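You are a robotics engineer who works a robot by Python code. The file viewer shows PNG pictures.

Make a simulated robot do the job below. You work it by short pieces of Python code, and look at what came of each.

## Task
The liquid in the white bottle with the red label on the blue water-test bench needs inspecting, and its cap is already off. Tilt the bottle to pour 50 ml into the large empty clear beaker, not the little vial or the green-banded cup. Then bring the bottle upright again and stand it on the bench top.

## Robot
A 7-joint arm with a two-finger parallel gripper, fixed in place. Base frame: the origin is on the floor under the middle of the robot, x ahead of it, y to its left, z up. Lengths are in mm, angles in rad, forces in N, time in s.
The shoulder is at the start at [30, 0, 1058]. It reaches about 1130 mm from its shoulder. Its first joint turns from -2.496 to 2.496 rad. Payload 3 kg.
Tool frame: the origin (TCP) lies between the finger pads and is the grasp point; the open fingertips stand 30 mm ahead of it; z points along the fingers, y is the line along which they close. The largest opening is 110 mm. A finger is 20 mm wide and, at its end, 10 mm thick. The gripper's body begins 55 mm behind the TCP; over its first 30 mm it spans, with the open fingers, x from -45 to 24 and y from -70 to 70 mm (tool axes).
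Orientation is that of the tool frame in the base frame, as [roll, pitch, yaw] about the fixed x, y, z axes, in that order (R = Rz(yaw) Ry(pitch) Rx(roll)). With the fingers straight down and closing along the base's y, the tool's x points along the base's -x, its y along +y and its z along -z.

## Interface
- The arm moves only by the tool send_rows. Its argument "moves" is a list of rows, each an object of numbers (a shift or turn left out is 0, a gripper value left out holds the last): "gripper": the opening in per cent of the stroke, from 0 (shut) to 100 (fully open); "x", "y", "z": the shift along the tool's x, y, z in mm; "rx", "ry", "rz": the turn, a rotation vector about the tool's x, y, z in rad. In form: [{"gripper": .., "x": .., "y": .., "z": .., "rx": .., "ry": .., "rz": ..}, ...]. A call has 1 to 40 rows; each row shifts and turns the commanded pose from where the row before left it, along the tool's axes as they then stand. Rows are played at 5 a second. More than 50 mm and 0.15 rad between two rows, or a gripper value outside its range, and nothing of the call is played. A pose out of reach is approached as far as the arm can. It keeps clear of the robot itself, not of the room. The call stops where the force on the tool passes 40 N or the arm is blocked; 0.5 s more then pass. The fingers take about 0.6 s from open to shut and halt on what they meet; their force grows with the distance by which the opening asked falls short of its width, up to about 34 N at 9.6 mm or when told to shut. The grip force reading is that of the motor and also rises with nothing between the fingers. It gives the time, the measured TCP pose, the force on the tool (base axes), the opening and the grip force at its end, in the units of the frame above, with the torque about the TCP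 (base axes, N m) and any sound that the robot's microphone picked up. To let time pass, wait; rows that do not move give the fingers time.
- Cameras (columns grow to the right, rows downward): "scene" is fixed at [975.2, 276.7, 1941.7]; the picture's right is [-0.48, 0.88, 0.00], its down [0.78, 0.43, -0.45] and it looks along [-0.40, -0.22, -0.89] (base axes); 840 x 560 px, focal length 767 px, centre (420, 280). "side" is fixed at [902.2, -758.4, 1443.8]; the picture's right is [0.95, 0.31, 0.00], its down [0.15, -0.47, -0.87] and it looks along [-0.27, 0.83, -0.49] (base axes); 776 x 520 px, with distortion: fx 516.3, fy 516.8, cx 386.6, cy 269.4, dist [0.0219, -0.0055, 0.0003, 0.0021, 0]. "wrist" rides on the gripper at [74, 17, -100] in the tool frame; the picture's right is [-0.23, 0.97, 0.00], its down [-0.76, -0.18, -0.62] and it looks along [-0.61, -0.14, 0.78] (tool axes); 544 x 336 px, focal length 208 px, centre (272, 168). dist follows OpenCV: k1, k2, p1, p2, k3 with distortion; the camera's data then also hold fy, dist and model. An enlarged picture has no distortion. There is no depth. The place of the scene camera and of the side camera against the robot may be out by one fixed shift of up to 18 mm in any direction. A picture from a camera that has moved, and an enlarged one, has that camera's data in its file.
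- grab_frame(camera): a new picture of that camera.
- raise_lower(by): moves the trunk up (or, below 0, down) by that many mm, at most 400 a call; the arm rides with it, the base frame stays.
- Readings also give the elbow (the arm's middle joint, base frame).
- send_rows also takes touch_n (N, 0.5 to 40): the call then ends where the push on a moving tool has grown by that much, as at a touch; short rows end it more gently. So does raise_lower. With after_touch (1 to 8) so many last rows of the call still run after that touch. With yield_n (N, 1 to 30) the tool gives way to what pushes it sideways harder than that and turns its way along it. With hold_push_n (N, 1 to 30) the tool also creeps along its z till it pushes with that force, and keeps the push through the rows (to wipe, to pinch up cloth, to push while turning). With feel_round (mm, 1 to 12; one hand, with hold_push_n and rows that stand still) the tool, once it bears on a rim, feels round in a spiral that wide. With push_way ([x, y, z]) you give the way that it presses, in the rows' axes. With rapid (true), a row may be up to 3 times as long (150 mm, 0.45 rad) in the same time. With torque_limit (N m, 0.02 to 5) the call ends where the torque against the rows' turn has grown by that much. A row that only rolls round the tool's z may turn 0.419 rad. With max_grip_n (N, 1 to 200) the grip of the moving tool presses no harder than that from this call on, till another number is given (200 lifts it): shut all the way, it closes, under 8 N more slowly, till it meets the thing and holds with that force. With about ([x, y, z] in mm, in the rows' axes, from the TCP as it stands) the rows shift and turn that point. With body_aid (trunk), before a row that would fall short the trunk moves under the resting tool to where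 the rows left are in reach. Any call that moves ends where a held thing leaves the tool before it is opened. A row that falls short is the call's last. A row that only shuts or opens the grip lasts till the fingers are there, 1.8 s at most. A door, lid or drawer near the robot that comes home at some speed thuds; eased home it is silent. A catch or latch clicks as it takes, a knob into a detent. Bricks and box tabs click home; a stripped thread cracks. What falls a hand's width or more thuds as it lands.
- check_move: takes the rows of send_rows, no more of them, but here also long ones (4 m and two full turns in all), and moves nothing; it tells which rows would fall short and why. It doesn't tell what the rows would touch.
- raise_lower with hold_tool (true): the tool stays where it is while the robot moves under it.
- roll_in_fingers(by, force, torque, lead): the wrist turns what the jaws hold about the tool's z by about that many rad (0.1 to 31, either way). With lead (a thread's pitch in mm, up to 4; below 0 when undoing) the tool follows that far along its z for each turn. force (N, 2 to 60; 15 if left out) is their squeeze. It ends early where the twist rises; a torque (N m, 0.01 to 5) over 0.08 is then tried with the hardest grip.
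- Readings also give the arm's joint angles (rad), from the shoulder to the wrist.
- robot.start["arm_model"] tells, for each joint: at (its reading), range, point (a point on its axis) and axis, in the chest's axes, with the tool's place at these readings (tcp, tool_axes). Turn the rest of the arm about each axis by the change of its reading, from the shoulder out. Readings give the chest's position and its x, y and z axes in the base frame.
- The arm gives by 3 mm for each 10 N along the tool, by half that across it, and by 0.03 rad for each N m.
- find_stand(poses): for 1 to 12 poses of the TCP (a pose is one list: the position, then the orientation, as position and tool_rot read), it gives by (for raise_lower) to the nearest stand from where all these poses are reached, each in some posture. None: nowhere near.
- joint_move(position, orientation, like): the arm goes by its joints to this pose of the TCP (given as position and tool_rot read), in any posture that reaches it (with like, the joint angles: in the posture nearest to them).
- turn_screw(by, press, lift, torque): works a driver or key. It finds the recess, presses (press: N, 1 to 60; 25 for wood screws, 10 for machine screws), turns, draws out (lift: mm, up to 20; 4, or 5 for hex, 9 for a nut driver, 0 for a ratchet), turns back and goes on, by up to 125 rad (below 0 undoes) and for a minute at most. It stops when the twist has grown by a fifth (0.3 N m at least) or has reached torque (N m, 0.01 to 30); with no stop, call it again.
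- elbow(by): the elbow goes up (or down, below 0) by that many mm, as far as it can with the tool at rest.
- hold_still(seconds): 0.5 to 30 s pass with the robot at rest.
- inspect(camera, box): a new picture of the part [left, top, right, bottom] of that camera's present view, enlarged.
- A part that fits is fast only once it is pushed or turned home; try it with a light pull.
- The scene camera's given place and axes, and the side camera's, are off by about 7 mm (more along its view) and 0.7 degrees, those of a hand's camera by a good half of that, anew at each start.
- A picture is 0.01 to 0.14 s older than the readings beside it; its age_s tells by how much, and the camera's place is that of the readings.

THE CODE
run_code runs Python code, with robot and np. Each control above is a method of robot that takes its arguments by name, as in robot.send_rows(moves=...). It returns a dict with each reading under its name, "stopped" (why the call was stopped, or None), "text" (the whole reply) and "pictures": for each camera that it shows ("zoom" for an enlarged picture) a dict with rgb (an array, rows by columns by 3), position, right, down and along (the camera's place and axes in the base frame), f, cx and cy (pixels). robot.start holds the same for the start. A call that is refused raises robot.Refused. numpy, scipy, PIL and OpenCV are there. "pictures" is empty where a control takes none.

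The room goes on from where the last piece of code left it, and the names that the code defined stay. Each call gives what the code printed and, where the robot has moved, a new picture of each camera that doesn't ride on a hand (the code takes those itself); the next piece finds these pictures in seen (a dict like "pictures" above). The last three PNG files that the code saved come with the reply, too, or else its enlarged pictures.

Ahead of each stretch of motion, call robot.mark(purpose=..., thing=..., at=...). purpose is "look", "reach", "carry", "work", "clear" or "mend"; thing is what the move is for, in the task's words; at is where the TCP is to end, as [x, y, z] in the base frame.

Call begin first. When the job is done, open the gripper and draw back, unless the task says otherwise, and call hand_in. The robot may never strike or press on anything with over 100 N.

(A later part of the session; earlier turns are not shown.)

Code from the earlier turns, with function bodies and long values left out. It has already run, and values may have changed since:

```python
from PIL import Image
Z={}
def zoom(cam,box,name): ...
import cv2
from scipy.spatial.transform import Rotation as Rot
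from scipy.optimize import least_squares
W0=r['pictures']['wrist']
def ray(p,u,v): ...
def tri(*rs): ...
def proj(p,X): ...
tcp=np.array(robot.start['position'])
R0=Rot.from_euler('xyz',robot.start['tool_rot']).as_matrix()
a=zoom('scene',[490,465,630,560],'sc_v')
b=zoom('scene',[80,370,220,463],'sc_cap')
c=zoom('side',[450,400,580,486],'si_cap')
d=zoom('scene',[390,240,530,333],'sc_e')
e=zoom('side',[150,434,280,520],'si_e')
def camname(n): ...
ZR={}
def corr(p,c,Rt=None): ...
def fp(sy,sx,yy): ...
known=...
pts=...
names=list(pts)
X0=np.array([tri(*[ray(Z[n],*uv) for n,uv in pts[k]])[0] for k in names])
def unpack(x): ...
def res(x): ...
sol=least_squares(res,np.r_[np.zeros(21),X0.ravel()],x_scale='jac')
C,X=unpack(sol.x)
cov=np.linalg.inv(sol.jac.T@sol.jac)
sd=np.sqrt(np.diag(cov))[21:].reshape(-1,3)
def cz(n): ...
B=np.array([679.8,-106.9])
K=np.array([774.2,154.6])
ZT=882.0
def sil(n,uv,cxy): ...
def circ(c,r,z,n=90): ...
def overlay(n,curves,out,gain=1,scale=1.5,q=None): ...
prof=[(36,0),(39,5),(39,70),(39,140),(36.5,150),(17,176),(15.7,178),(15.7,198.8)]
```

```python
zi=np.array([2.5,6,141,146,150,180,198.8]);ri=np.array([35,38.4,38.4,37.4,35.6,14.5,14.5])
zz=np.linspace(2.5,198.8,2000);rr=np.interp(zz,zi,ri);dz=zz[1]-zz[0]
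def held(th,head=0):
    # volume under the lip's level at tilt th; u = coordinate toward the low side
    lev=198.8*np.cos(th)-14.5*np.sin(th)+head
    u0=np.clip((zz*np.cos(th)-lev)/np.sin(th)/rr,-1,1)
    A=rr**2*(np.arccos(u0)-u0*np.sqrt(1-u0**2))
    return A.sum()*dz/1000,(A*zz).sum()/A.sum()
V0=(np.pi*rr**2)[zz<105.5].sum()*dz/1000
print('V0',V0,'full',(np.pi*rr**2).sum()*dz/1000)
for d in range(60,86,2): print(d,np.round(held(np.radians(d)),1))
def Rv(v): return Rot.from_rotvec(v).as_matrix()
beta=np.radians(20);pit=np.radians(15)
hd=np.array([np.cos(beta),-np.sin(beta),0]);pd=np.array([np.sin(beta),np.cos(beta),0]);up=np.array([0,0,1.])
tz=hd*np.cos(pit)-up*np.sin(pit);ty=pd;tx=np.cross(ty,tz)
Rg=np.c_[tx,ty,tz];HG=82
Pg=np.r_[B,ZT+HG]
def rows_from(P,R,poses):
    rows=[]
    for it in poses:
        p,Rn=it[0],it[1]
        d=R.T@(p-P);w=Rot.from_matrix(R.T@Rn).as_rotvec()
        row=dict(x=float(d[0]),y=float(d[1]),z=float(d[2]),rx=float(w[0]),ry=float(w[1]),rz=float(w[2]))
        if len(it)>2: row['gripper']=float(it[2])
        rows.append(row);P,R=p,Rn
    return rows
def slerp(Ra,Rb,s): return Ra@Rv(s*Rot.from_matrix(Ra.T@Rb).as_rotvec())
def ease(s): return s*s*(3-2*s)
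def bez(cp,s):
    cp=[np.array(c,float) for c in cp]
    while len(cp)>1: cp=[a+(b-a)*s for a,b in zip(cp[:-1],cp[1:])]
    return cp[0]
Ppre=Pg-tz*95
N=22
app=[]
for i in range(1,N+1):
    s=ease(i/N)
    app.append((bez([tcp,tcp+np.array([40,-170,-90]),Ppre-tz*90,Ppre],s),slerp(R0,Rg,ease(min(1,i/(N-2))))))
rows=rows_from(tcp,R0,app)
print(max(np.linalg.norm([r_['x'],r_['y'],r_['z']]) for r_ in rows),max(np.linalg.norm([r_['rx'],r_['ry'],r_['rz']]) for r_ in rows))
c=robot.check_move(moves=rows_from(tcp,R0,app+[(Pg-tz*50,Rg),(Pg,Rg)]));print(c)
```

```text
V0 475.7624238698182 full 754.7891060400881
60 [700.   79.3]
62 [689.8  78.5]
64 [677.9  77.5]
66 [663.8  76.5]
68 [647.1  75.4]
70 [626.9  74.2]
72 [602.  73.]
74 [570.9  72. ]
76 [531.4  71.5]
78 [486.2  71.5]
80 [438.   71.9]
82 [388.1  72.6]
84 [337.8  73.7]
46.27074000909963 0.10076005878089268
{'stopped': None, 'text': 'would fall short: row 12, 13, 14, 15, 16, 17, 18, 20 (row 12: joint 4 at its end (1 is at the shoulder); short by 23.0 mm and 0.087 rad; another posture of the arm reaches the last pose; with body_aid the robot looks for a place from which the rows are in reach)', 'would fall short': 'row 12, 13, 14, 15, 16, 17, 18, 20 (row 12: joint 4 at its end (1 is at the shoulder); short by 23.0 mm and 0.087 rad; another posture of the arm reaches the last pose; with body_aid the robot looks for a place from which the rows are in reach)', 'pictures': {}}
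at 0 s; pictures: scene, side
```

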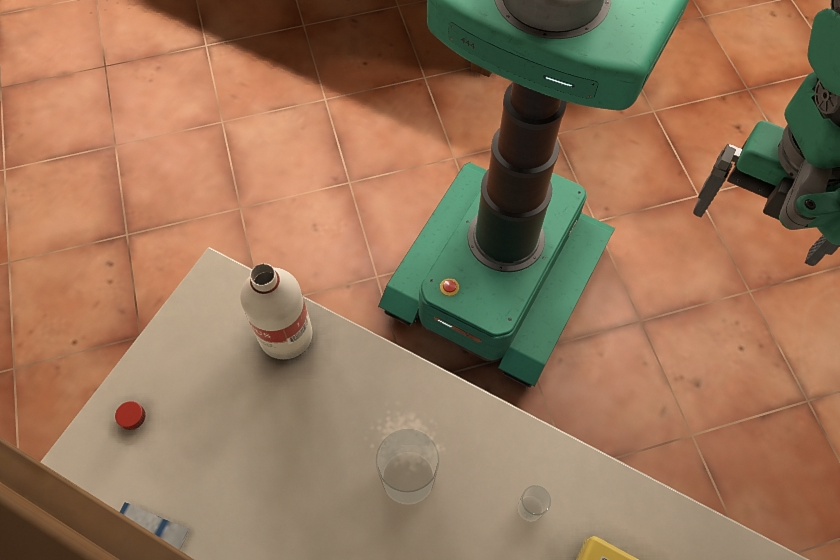

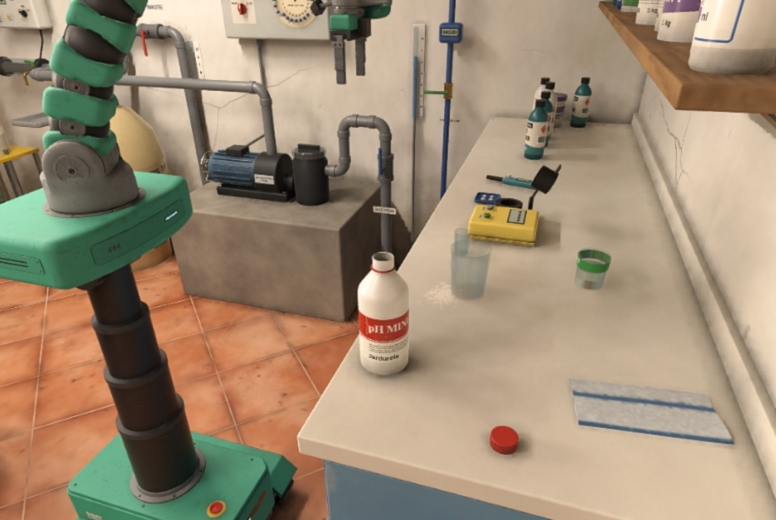

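```python
Sh=np.array([30,0,1280.])
HL=198.8;RL=15.0;ZR_=983.2
def setup(bdeg,pdeg,hg=82):
    global beta,pit,hd,pd,tz,Rg,Pg,HG,lipT,axT
    beta=np.radians(bdeg);pit=np.radians(pdeg);HG=hg
    hd=np.array([np.cos(beta),-np.sin(beta),0]);pd=np.array([np.sin(beta),np.cos(beta),0])
    tz=hd*np.cos(pit)-up*np.sin(pit);Rg=np.c_[np.cross(pd,tz),pd,tz];Pg=np.r_[B,ZT+HG]
    lipT=Rg.T@(up*(HL-HG)+pd*RL);axT=Rg.T@up
def sph(p):
    d=p-Sh;r_=np.linalg.norm(d);return np.array([r_,np.arctan2(d[1],d[0]),np.arcsin(d[2]/r_)])
def uns(s): return Sh+s[0]*np.array([np.cos(s[2])*np.cos(s[1]),np.cos(s[2])*np.sin(s[1]),np.sin(s[2])])
def approach(N=22,back=70,extra=28):
    Pp=Pg-tz*back
    a=sph(tcp-R0[:,2]*195);b=sph(Pp-tz*(195+extra));out=[]
    for i in range(1,N+1):
        s=ease(min(1,i/(N-1)));R=slerp(R0,Rg,ease(min(1,i/(N-3))))
        w=uns(a+(b-a)*s)
        k=ease(np.clip((i-(N-5))/5,0,1))
        out.append((w+R[:,2]*(195+extra*k),R))
    return out
def pourpose(deg,back=12,above=16):
    R=Rv(-hd*np.radians(deg))@Rg
    lip=np.r_[K,ZR_+above]-pd*back
    return lip-R@lipT,R
for bdeg,pdeg in [(20,15),(25,15),(30,15),(25,20)]:
    setup(bdeg,pdeg)
    app=approach()
    seq=app+[(Pg,Rg),(Pg+up*40,Rg),pourpose(30,90,95),pourpose(50,40,60),pourpose(65,18,30),pourpose(78),pourpose(90),pourpose(65,18,30),pourpose(30,90,95),(Pg+up*40,Rg),(Pg,Rg),(Pg-tz*110,Rg)]
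    c=robot.check_move(moves=rows_from(tcp,R0,seq));print(bdeg,pdeg,c['text'])
setup(25,15);app=approach()
for p_,R_ in app:
    cl=min(np.linalg.norm((p_+R_@np.array([sx,sy,30]))[:2]-B)-40 for sx in(-10,10) for sy in(-65,-55,55,65))
    print(p_,R_[:,2],round(cl,1),p_+R_@np.array([95,17,-100]))
```

```text
20 15 would fall short: row 34 (row 34: joint 4 at its end (1 is at the shoulder); short by 18.0 mm and 0.0 rad; the last pose is in reach with the trunk moved by 50.0 mm; with body_aid the robot looks for a place from which the rows are in reach)
25 15 every row is in reach
30 15 every row is in reach
25 20 every row is in reach
[ 448.82  386.43 1272.85] [ 0.01 -0.   -1.  ] 441.8 [ 352.83  404.04 1371.8 ]
[ 460.16  379.75 1262.82] [ 0.04 -0.01 -1.  ] 430.3 [ 361.46  398.83 1358.78]
[ 477.61  368.69 1247.36] [ 0.09 -0.02 -1.  ] 412.2 [ 374.85  390.07 1338.44]
[ 499.72  353.17 1227.7 ] [ 0.15 -0.04 -0.99] 388.3 [ 392.    377.57 1312.05]
[ 524.87  333.12 1205.11] [ 0.22 -0.06 -0.97] 359.5 [ 411.83  361.16 1280.93]
[ 551.37  308.64 1180.87] [ 0.3  -0.08 -0.95] 326.7 [ 433.14  340.76 1246.48]
[ 577.47  280.03 1156.19] [ 0.38 -0.11 -0.92] 290.9 [ 454.68  316.54 1210.08]
[ 601.53  247.88 1132.12] [ 0.46 -0.14 -0.88] 253.1 [ 475.23  288.89 1173.09]
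[ 622.13  213.02 1109.53] [ 0.54 -0.17 -0.82] 214.2 [ 493.65  258.48 1136.74]
[ 638.16  176.48 1089.05] [ 0.62 -0.21 -0.76] 175.1 [ 509.03  226.17 1102.1 ]
[ 648.94  139.45 1071.05] [ 0.68 -0.24 -0.69] 136.5 [ 520.71  193.   1070.03]
[ 654.26  103.12 1055.67] [ 0.74 -0.28 -0.61] 99.6 [ 528.32  160.06 1041.13]
[ 654.37   68.62 1042.82] [ 0.78 -0.31 -0.54] 65.3 [ 531.88  128.43 1015.73]
[ 649.97   36.95 1032.21] [ 0.82 -0.34 -0.46] 35.8 [531.68  99.05 993.95]
[ 642.11    8.87 1023.45] [ 0.84 -0.36 -0.4 ] 14.9 [528.31  72.73 975.64]
[ 632.05  -15.07 1016.03] [ 0.86 -0.38 -0.34] 8.8 [522.54  50.06 960.54]
[ 621.15  -34.52 1009.4 ] [ 0.87 -0.4  -0.3 ] 13.3 [515.22  31.46 948.25]
[ 613.29  -50.46 1002.25] [ 0.87 -0.41 -0.27] 21.3 [509.78  16.   937.58]
[610.63 -63.27 993.84] [ 0.88 -0.41 -0.26] 26.7 [507.99   3.35 927.96]
[611.98 -72.35 986.46] [ 0.88 -0.41 -0.26] 28.7 [509.34  -5.73 920.58]
[615.97 -77.14 982.87] [ 0.88 -0.41 -0.26] 27.3 [513.33 -10.52 916.99]
[618.52 -78.32 982.12] [ 0.88 -0.41 -0.26] 25.8 [515.88 -11.7  916.24]
at 0 s; pictures: scene, side
```

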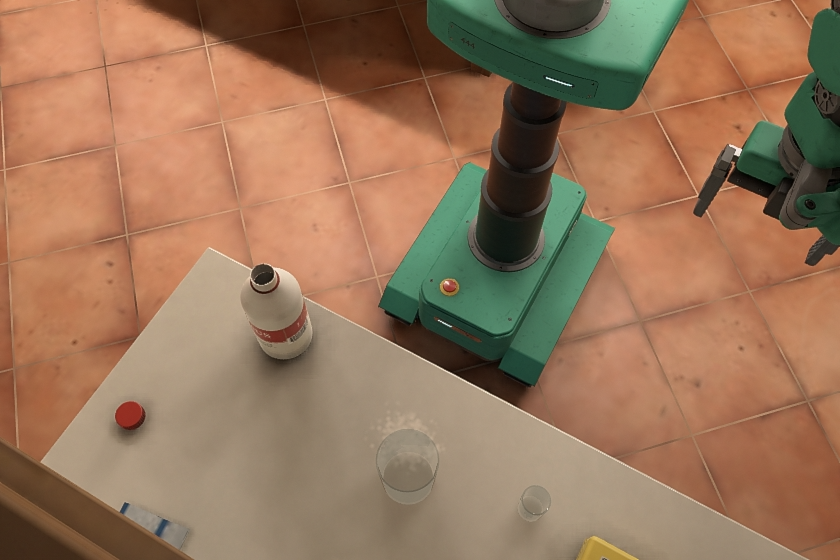

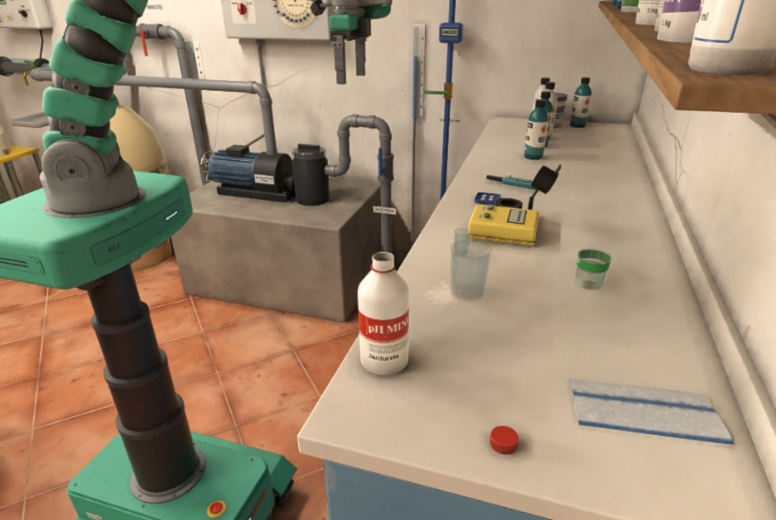

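```python
def Rz(a): return Rv([0,0,a])
def Ry(a): return Rv([0,a,0])
Rdown=np.diag([-1.,1,-1])
def approach2(N=24,back=85,extra=28,ys=0.45):
    Pp=Pg-tz*back
    a=sph(tcp-R0[:,2]*195);b=sph(Pp-tz*(195+extra));out=[]
    for i in range(1,N+1):
        s=ease(min(1,i/(N-1)));so=ease(min(1,i/(N-4)))
        c=a+(b-a)*s;c[0]=a[0]+(b[0]-a[0])*ease(min(1,i/(N-8)))
        w=uns(c)
        az=c[1]-np.radians(3)*(1-s)
        k2=ease(np.clip((i/(N-3)-ys)/(1-ys),0,1))
        psi=az*(1-k2)-beta*k2
        R=Rz(psi)@Ry(-(np.pi/2-pit)*so)@Rz(-(a[1]-np.radians(3))*(1-s))@Rdown
        k=ease(np.clip((i-(N-5))/5,0,1))
        out.append((w+R[:,2]*(195+extra*k),R))
    return out
def probe(seq):
    for sg in(1,-1):
        rows=rows_from(tcp,R0,seq)+[dict(rz=sg*0.4)]*(40-len(seq))
        print('  ',sg,len(seq),robot.check_move(moves=rows)['text'][:170])
setup(28,15)
print('old');probe(approach(24,85,28))
app=approach2();print('new');probe(app)
for p_,R_ in app:
    cl=min(np.linalg.norm((p_+R_@np.array([sx,sy,30]))[:2]-B)-40 for sx in(-10,10) for sy in(-65,-55,55,65))
    ck=min(np.linalg.norm((p_+R_@np.array([sx,sy,30]))[:2]-K)-40 for sx in(-10,10) for sy in(-65,-55,55,65))
    print(p_,R_[:,2],round(cl,1),round(ck,1),p_+R_@np.array([95,17,-100]))
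rows=rows_from(tcp,R0,app)
print(max(np.linalg.norm([r_['x'],r_['y'],r_['z']]) for r_ in rows),max(np.linalg.norm([r_['rx'],r_['ry'],r_['rz']]) for r_ in rows))
```

```text
old
   1 24 would fall short: row 25, 26, 27, 28, 29, 30, 31, 32, 33 (row 25: joint 4, 5, 7 at its end (1 is at the shoulder); short by 2.0 mm and 0.297 rad; another posture of the a
   -1 24 every row is in reach
new
   1 24 would fall short: row 34, 35, 36, 37, 38, 39, 40 (row 34: joint 4, 7 at its end (1 is at the shoulder); short by 1.0 mm and 0.401 rad; another posture of the arm reaches 
   -1 24 would fall short: row 34, 35, 36, 37, 38, 39, 40 (row 34: joint 3, 7 at its end (1 is at the shoulder); short by 1.0 mm and 0.244 rad; another posture of the arm reaches 
[ 447.18  388.23 1273.17] [ 0.01  0.01 -1.  ] 444.4 318.9 [ 351.45  404.58 1372.57]
[ 454.    385.9  1264.03] [ 0.03  0.02 -1.  ] 439.4 311.4 [ 356.17  400.43 1361.67]
[ 464.66  381.86 1250.02] [ 0.06  0.05 -1.  ] 431.3 299.5 [ 363.54  393.66 1344.62]
[ 478.46  375.82 1232.31] [ 0.11  0.08 -0.99] 420.3 283.6 [ 373.04  384.31 1322.47]
[ 494.6   367.45 1212.13] [ 0.16  0.12 -0.98] 406.6 264.1 [ 384.12  372.4  1296.3 ]
[ 512.22  356.47 1190.71] [ 0.23  0.16 -0.96] 390.4 241.8 [ 396.21  357.99 1267.22]
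[ 530.4   342.67 1169.15] [ 0.3   0.19 -0.93] 371.7 217.3 [ 408.75  341.21 1236.34]
[ 548.24  326.   1148.44] [ 0.38  0.22 -0.9 ] 350.9 191.3 [ 421.23  322.26 1204.71]
[ 564.94  306.6  1129.29] [ 0.47  0.25 -0.85] 328.0 164.8 [ 433.22  301.45 1173.3 ]
[ 580.11  284.14 1112.21] [ 0.55  0.26 -0.79] 302.6 138.7 [ 444.66  279.33 1142.91]
[ 594.56  255.62 1097.39] [ 0.64  0.25 -0.73] 270.8 113.9 [ 456.61  256.47 1114.19]
[ 607.17  221.19 1084.77] [ 0.72  0.2  -0.66] 232.6 95.9 [ 468.63  231.92 1087.54]
[ 616.53  182.27 1074.03] [ 0.8   0.12 -0.59] 190.1 91.1 [ 479.9   205.22 1063.13]
[ 621.8   141.08 1064.64] [ 0.86  0.02 -0.52] 146.1 82.5 [ 489.57  176.68 1040.91]
[ 623.    100.12 1055.91] [ 0.89 -0.08 -0.45] 104.2 68.7 [ 497.15  147.32 1020.58]
[ 621.12   61.77 1047.03] [ 0.9  -0.19 -0.39] 68.5 72.5 [ 502.65  118.54 1001.68]
[ 616.26   27.57 1037.86] [ 0.9  -0.28 -0.33] 43.9 91.2 [505.09  91.52 984.33]
[ 608.69   -1.41 1028.64] [ 0.89 -0.35 -0.29] 35.4 115.5 [503.77  67.45 968.96]
[ 600.25  -24.25 1019.16] [ 0.87 -0.41 -0.27] 37.8 138.3 [499.76  47.6  955.5 ]
[ 595.04  -41.7  1008.45] [ 0.86 -0.44 -0.26] 42.5 155.5 [496.67  31.61 943.16]
[595.63 -54.17 997.97] [ 0.85 -0.45 -0.26] 43.1 165.2 [497.35  18.95 932.34]
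[599.9  -62.36 990.42] [ 0.85 -0.45 -0.26] 40.2 169.4 [501.07   9.86 924.6 ]
[604.82 -67.03 986.75] [ 0.85 -0.45 -0.26] 36.6 170.7 [505.81   4.87 920.87]
[607.31 -68.35 986.  ] [ 0.85 -0.45 -0.26] 34.7 170.5 [508.29   3.55 920.12]
42.57880592750559 0.13543348092377397
at 0 s; pictures: scene, side
```

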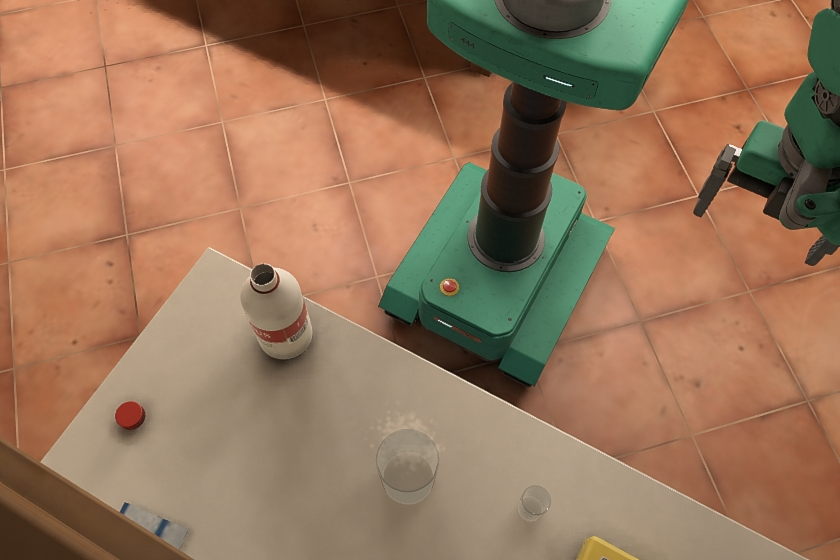

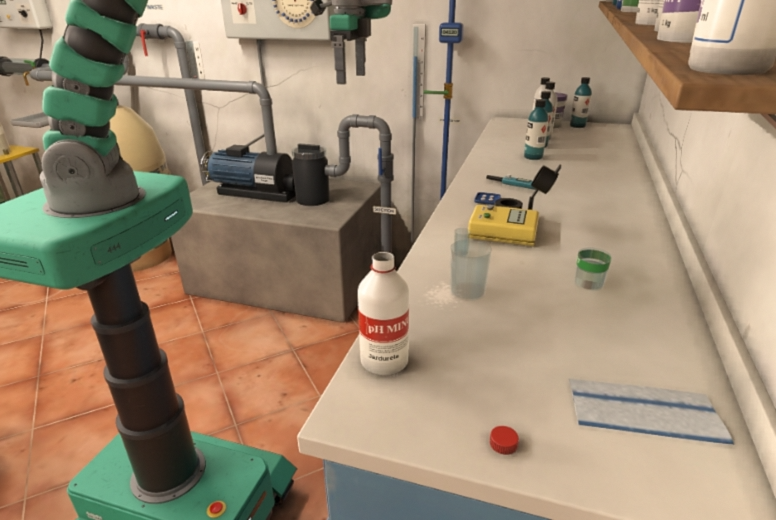

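```python
seq=app+[(Pg,Rg),(Pg+up*40,Rg),pourpose(30,90,95),pourpose(50,40,60),pourpose(65,18,30),pourpose(78),pourpose(90),pourpose(65,18,30),pourpose(30,90,95),(Pg+up*40,Rg),(Pg,Rg),(Pg-tz*110,Rg)]
c=robot.check_move(moves=rows_from(tcp,R0,seq));print(c['text'])
cmd=[tcp.copy(),R0.copy()]
def pose(r): return np.array(r['position'],float),Rot.from_euler('xyz',r['tool_rot']).as_matrix()
def go(poses,**kw):
    global last
    last=robot.send_rows(moves=rows_from(cmd[0],cmd[1],poses),**kw)
    cmd[0],cmd[1]=poses[-1][0].copy(),poses[-1][1].copy()
    P,R=pose(last)
    print(last['text']);print('err',P-cmd[0],np.degrees(Rot.from_matrix(R@cmd[1].T).as_rotvec()))
    return last
if 'every row' in c['text']:
    robot.mark(purpose='reach',thing='white bottle with the red label',at=[float(v) for v in Pg])
    r=go(app)
    w=robot.grab_frame(camera='wrist')['pictures']['wrist'];Z['w_1']=w;ZR['w_1']=pose(r)[1]
    overlay('w_1',[circ(B,39.6,ZT+z) for z in(5,70,140)],'w.png',scale=2)
```

```text
every row is in reach
t: 5.8
position: [604.7, -66.5, 985.0]
tool_rot: [3.124, 1.309, 2.636]
force: [-0.3, -0.6, 0.4]
moment: [0.0, 0.02, -0.02]
grip_width: 110.1
gripper_force: 0.1
joint angles: [-0.19, 0.323, -0.108, 0.613, 0.777, -0.475, 0.307]
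elbow: [409.2, 111.1, 1276.5]
joints allow a turn about the tool's z of: [3.491, -3.665]
trunk travel left (down, up): [-436.0, 54.0]
chest position: [0.5, 0.2, 1140.7]
chest axes: [[1.0, -0.0001, -0.0005], [0.0001, 1.0, -0.0001], [0.0005, 0.0001, 1.0]]
err [-2.61  1.85 -1.  ] [ 0.23 -0.12  0.01]
at 6 s; pictures: scene, side, w.png
```

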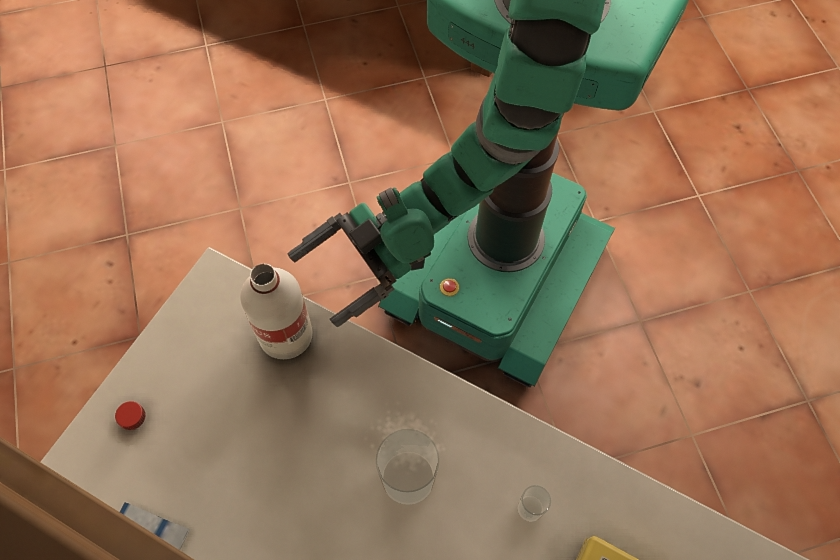

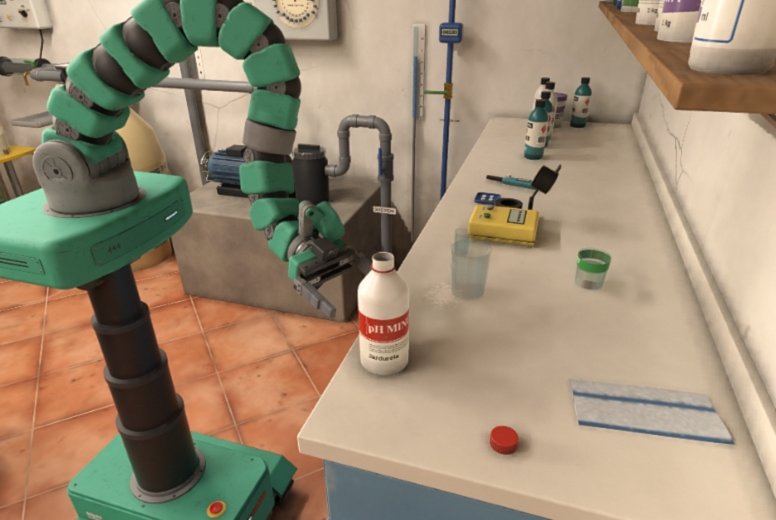

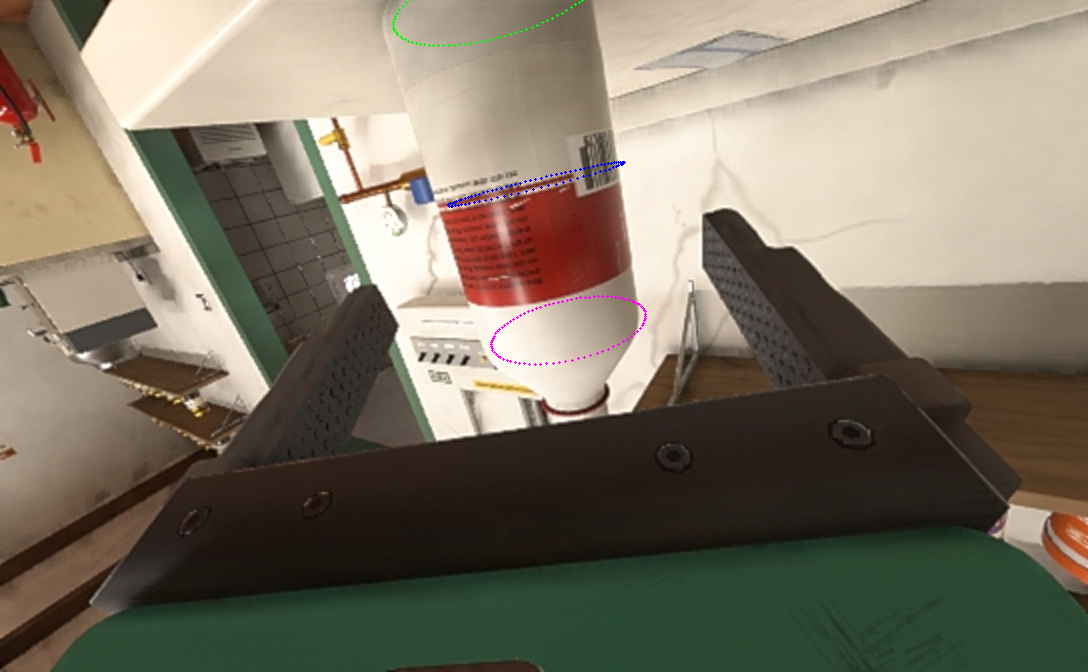

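```python
P1,R1=pose(r)
print(w['position'],P1+R1@np.array([74,17,-100]), R1.T@(w['position']-P1), R0.T@(W0['position']-tcp))
zoom('scene',[235,205,425,365],'sc_g1');zoom('side',[270,215,430,345],'si_g1')
def fcorn(P,R,h=55): return np.array([P+R@np.array([10*sx,sy*yy,30]) for sy in(-1,1) for sx in(-1,1) for yy in(h,h+10)])
F=fcorn(P1,R1)
overlay('sc_g1',[F,circ(B,15.9,ZT+198.8)],'o1.png',gain=1.4,scale=2)
overlay('si_g1',[F,circ(B,15.9,ZT+198.8)],'o2.png',gain=1.4,scale=2)
print(proj(cz('sc_g1'),F)*2);print(proj(cz('si_g1'),F)*2)
zoom('wrist',[170,0,370,220],'w_2');ZR['w_2']=R1
overlay('w_2',[circ(B,39.6,ZT+z) for z in(5,70,140)]+[F,circ(B,19,ZT+181.5)],'w.png',scale=2.5)
```

```text
[510.6   3.  939.4] [510.58   3.02 939.48] [ 74.07  16.99 -99.95] [ 74.99  18.29 -98.73]
sc_g1 (560, 840, 3) {'position': array([ 975.2,  276.7, 1941.7]), 'right': array([-0.48,  0.88,  0.  ]), 'down': array([ 0.78,  0.43, -0.45]), 'along': array([-0.4 , -0.22, -0.89]), 'f': 2683.2, 'cx': 735.0, 'cy': 262.5, 'age_s': 0.11}
si_g1 (519, 776, 3) {'position': array([ 902.2, -758.4, 1443.8]), 'right': array([0.95, 0.31, 0.  ]), 'down': array([ 0.15, -0.47, -0.87]), 'along': array([-0.27,  0.83, -0.49]), 'f': 2065.3, 'cx': 534.4, 'cy': 217.3, 'age_s': 0.12}
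[[563.34 370.12]
 [539.67 333.7 ]
 [599.8  403.52]
 [576.41 367.59]
 [835.17 788.44]
 [860.98 828.15]
 [868.34 815.86]
 [893.82 854.98]]
[[ 658.47  754.99]
 [ 619.    775.07]
 [ 647.75  824.97]
 [ 608.8   845.26]
 [1057.07  552.23]
 [1090.35  535.3 ]
 [1041.49  619.89]
 [1074.41  602.74]]
w_2 (336, 544, 3) {'position': array([510.6,   3. , 939.4]), 'right': array([0.51, 0.83, 0.22]), 'down': array([-0.44,  0.03,  0.9 ]), 'along': array([ 0.74, -0.55,  0.38]), 'f': 317.2, 'cx': 275.1, 'cy': 256.6, 'age_s': 0.116}
at 6 s; pictures: o2.png, w_2.png, w.png
```

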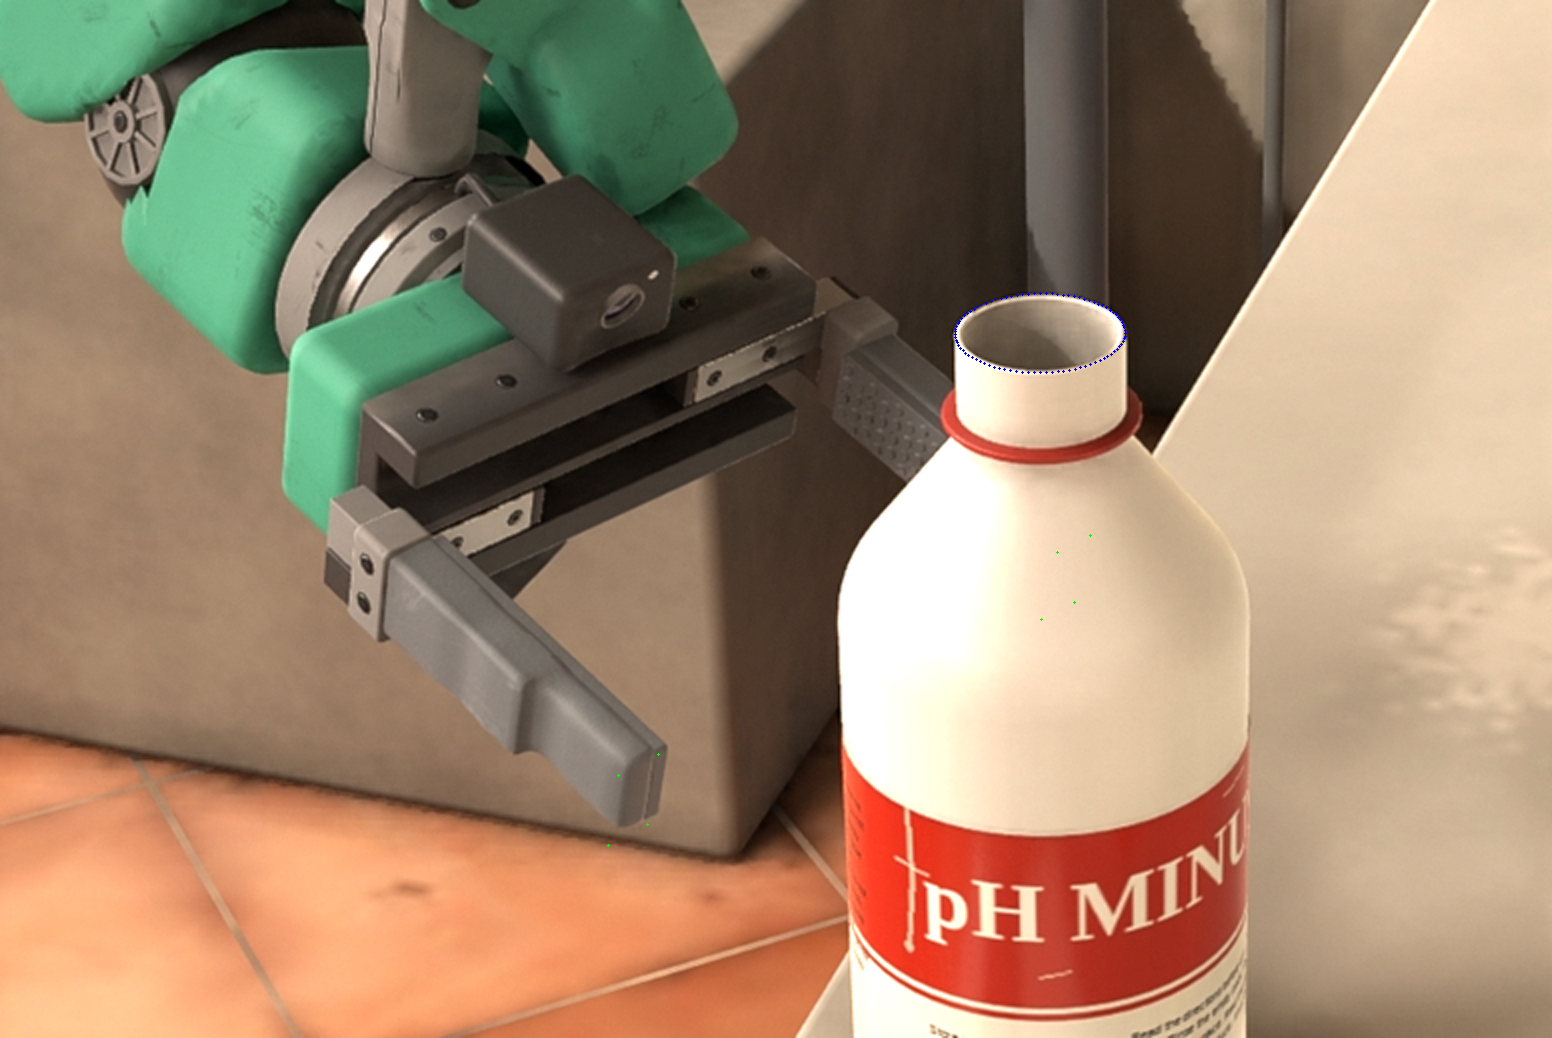

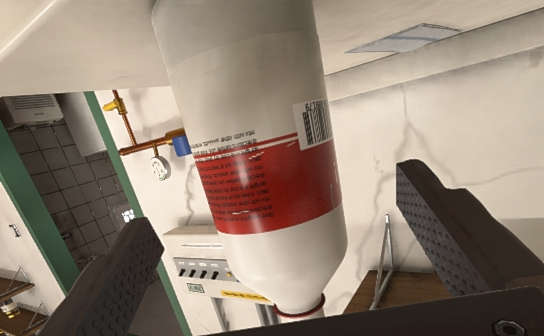

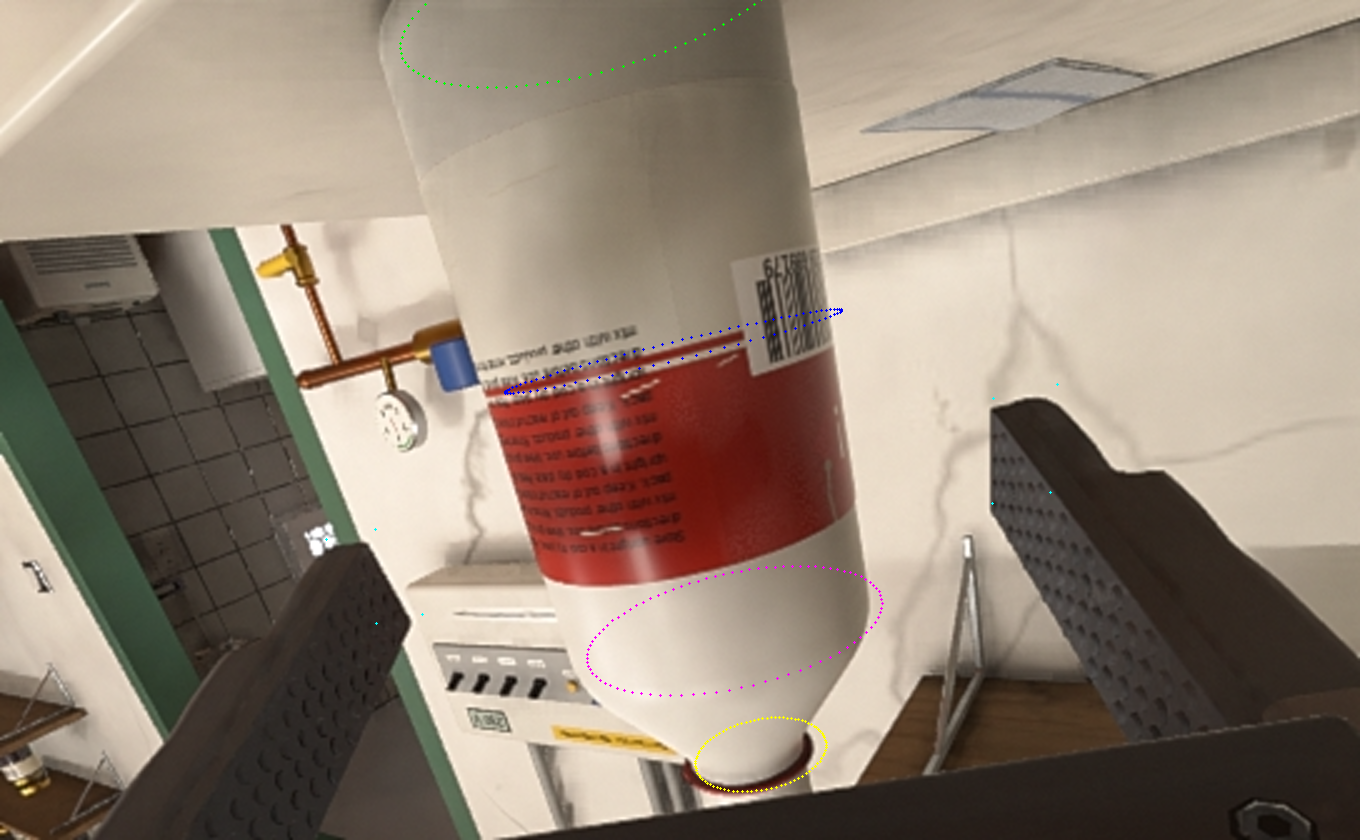

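View /workdir/runs/start0/o1.png

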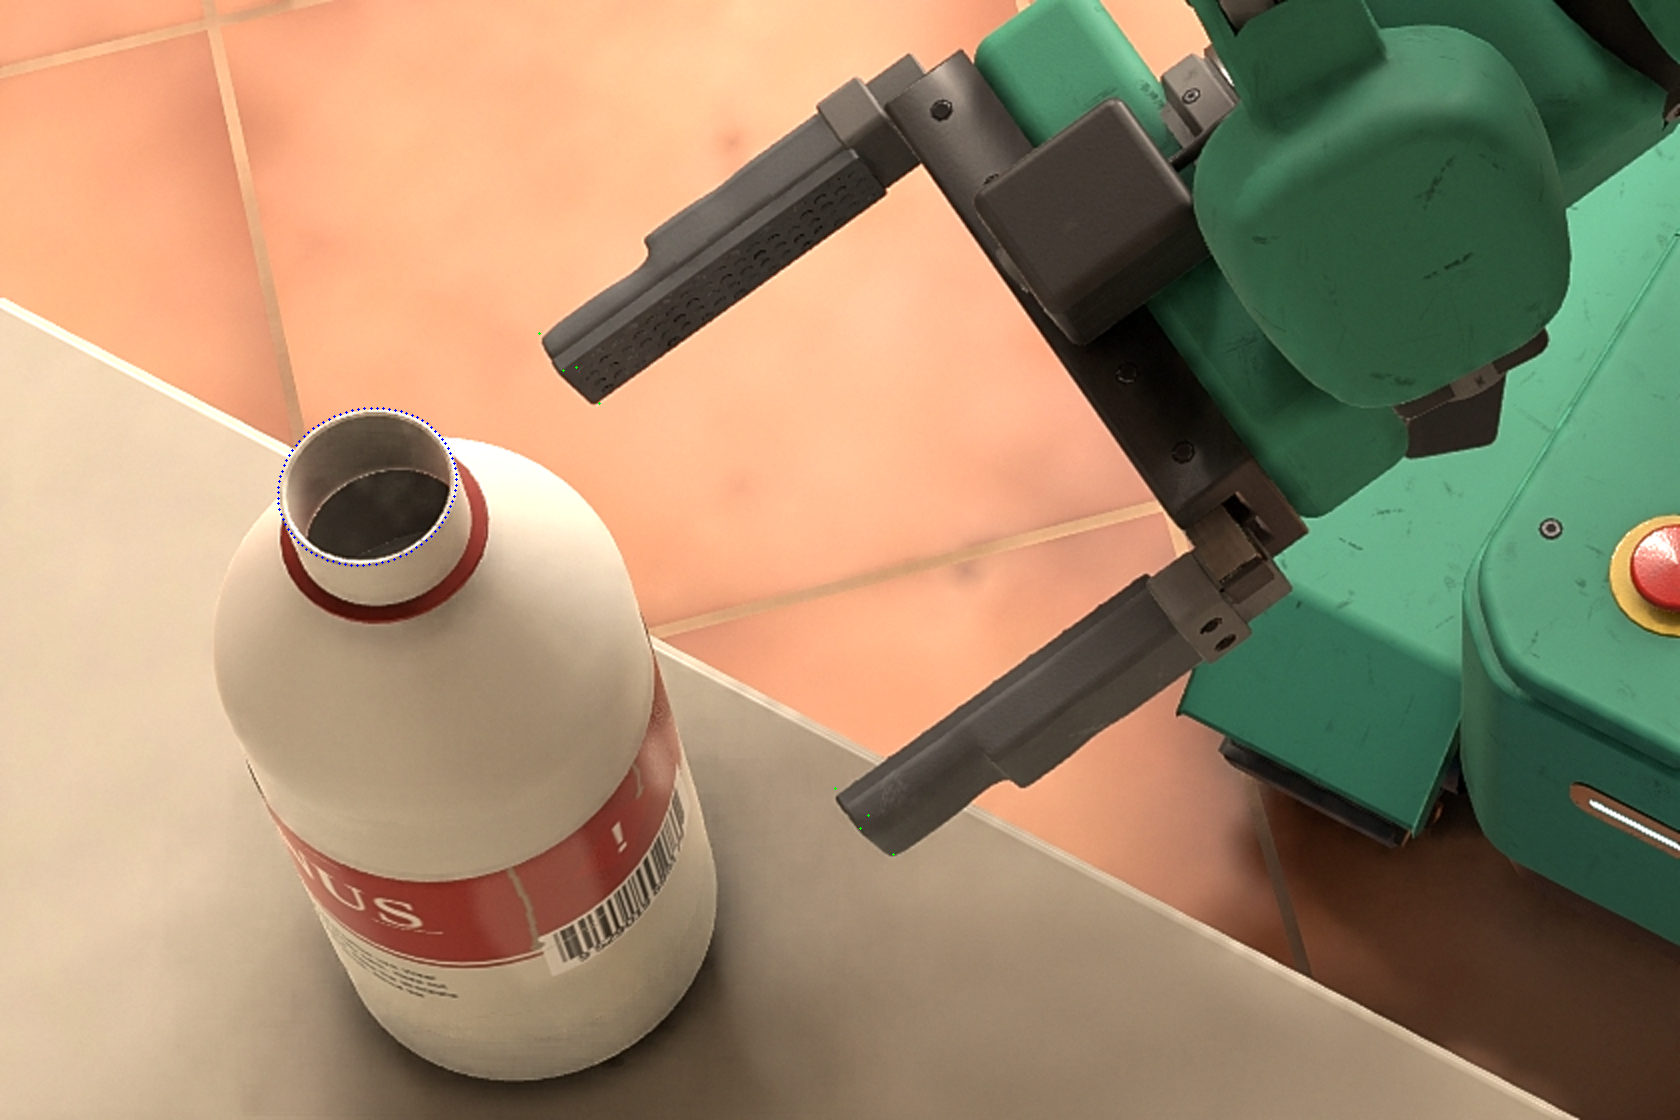

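```python
off=P1-cmd[0]
Pgr=np.r_[B,ZT+80]-8*tz-1.5*pd
Pc=Pgr-off
p0=cmd[0].copy()
ps=[(p0+(Pc-p0)*ease(i/7),Rg,100) for i in range(1,8)]
ps+=[(Pc,Rg,85),(Pc,Rg,76),(Pc,Rg,70),(Pc,Rg,0)]
robot.mark(purpose='reach',thing='white bottle with the red label',at=[float(v) for v in Pgr])
r=go(ps)
P2,R2=pose(r)
zoom('scene',[215,235,375,375],'sc_g2');zoom('side',[300,240,450,385],'si_g2')
F=fcorn(P2,R2,r['grip_width']/2)
overlay('sc_g2',[F,circ(B,15.9,ZT+198.8),circ(B,39.6,ZT+5)],'o1.png',gain=1.2,scale=1.5)
overlay('si_g2',[F,circ(B,15.9,ZT+198.8),circ(B,39.6,ZT+5)],'o2.png',gain=1.2,scale=1.5)
```

```text
t: 9.3
position: [673.1, -105.3, 964.9]
tool_rot: [3.127, 1.307, 2.64]
force: [-1.5, 0.7, 1.5]
mean force: [-0.98, -0.28, 0.7]
moment: [0.02, -0.01, 0.01]
grip_width: 76.6
gripper_force: 34.0
joint angles: [0.007, 0.354, -0.173, 0.543, 0.719, -0.426, 0.211]
elbow: [444.0, 64.8, 1257.7]
joints allow a turn about the tool's z of: [3.491, -3.316]
trunk travel left (down, up): [-436.0, 54.0]
chest position: [0.4, 0.1, 1140.7]
chest axes: [[1.0, 0.0, -0.0005], [0.0, 1.0, 0.0], [0.0005, 0.0, 1.0]]
err [-1.78  1.15 -0.17] [ 0.25 -0.    0.07]
sc_g2 (560, 840, 3) {'position': array([ 975.2,  276.7, 1941.7]), 'right': array([-0.48,  0.88,  0.  ]), 'down': array([ 0.78,  0.43, -0.45]), 'along': array([-0.4 , -0.22, -0.89]), 'f': 3066.6, 'cx': 920.0, 'cy': 180.0, 'age_s': 0.129}
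si_g2 (519, 776, 3) {'position': array([ 902.2, -758.4, 1443.8]), 'right': array([0.95, 0.31, 0.  ]), 'down': array([ 0.15, -0.47, -0.87]), 'along': array([-0.27,  0.83, -0.49]), 'f': 1852.9, 'cx': 429.6, 'cy': 105.3, 'age_s': 0.105}
at 9 s; pictures: scene, side, si_g2.png, o1.png, o2.png
```

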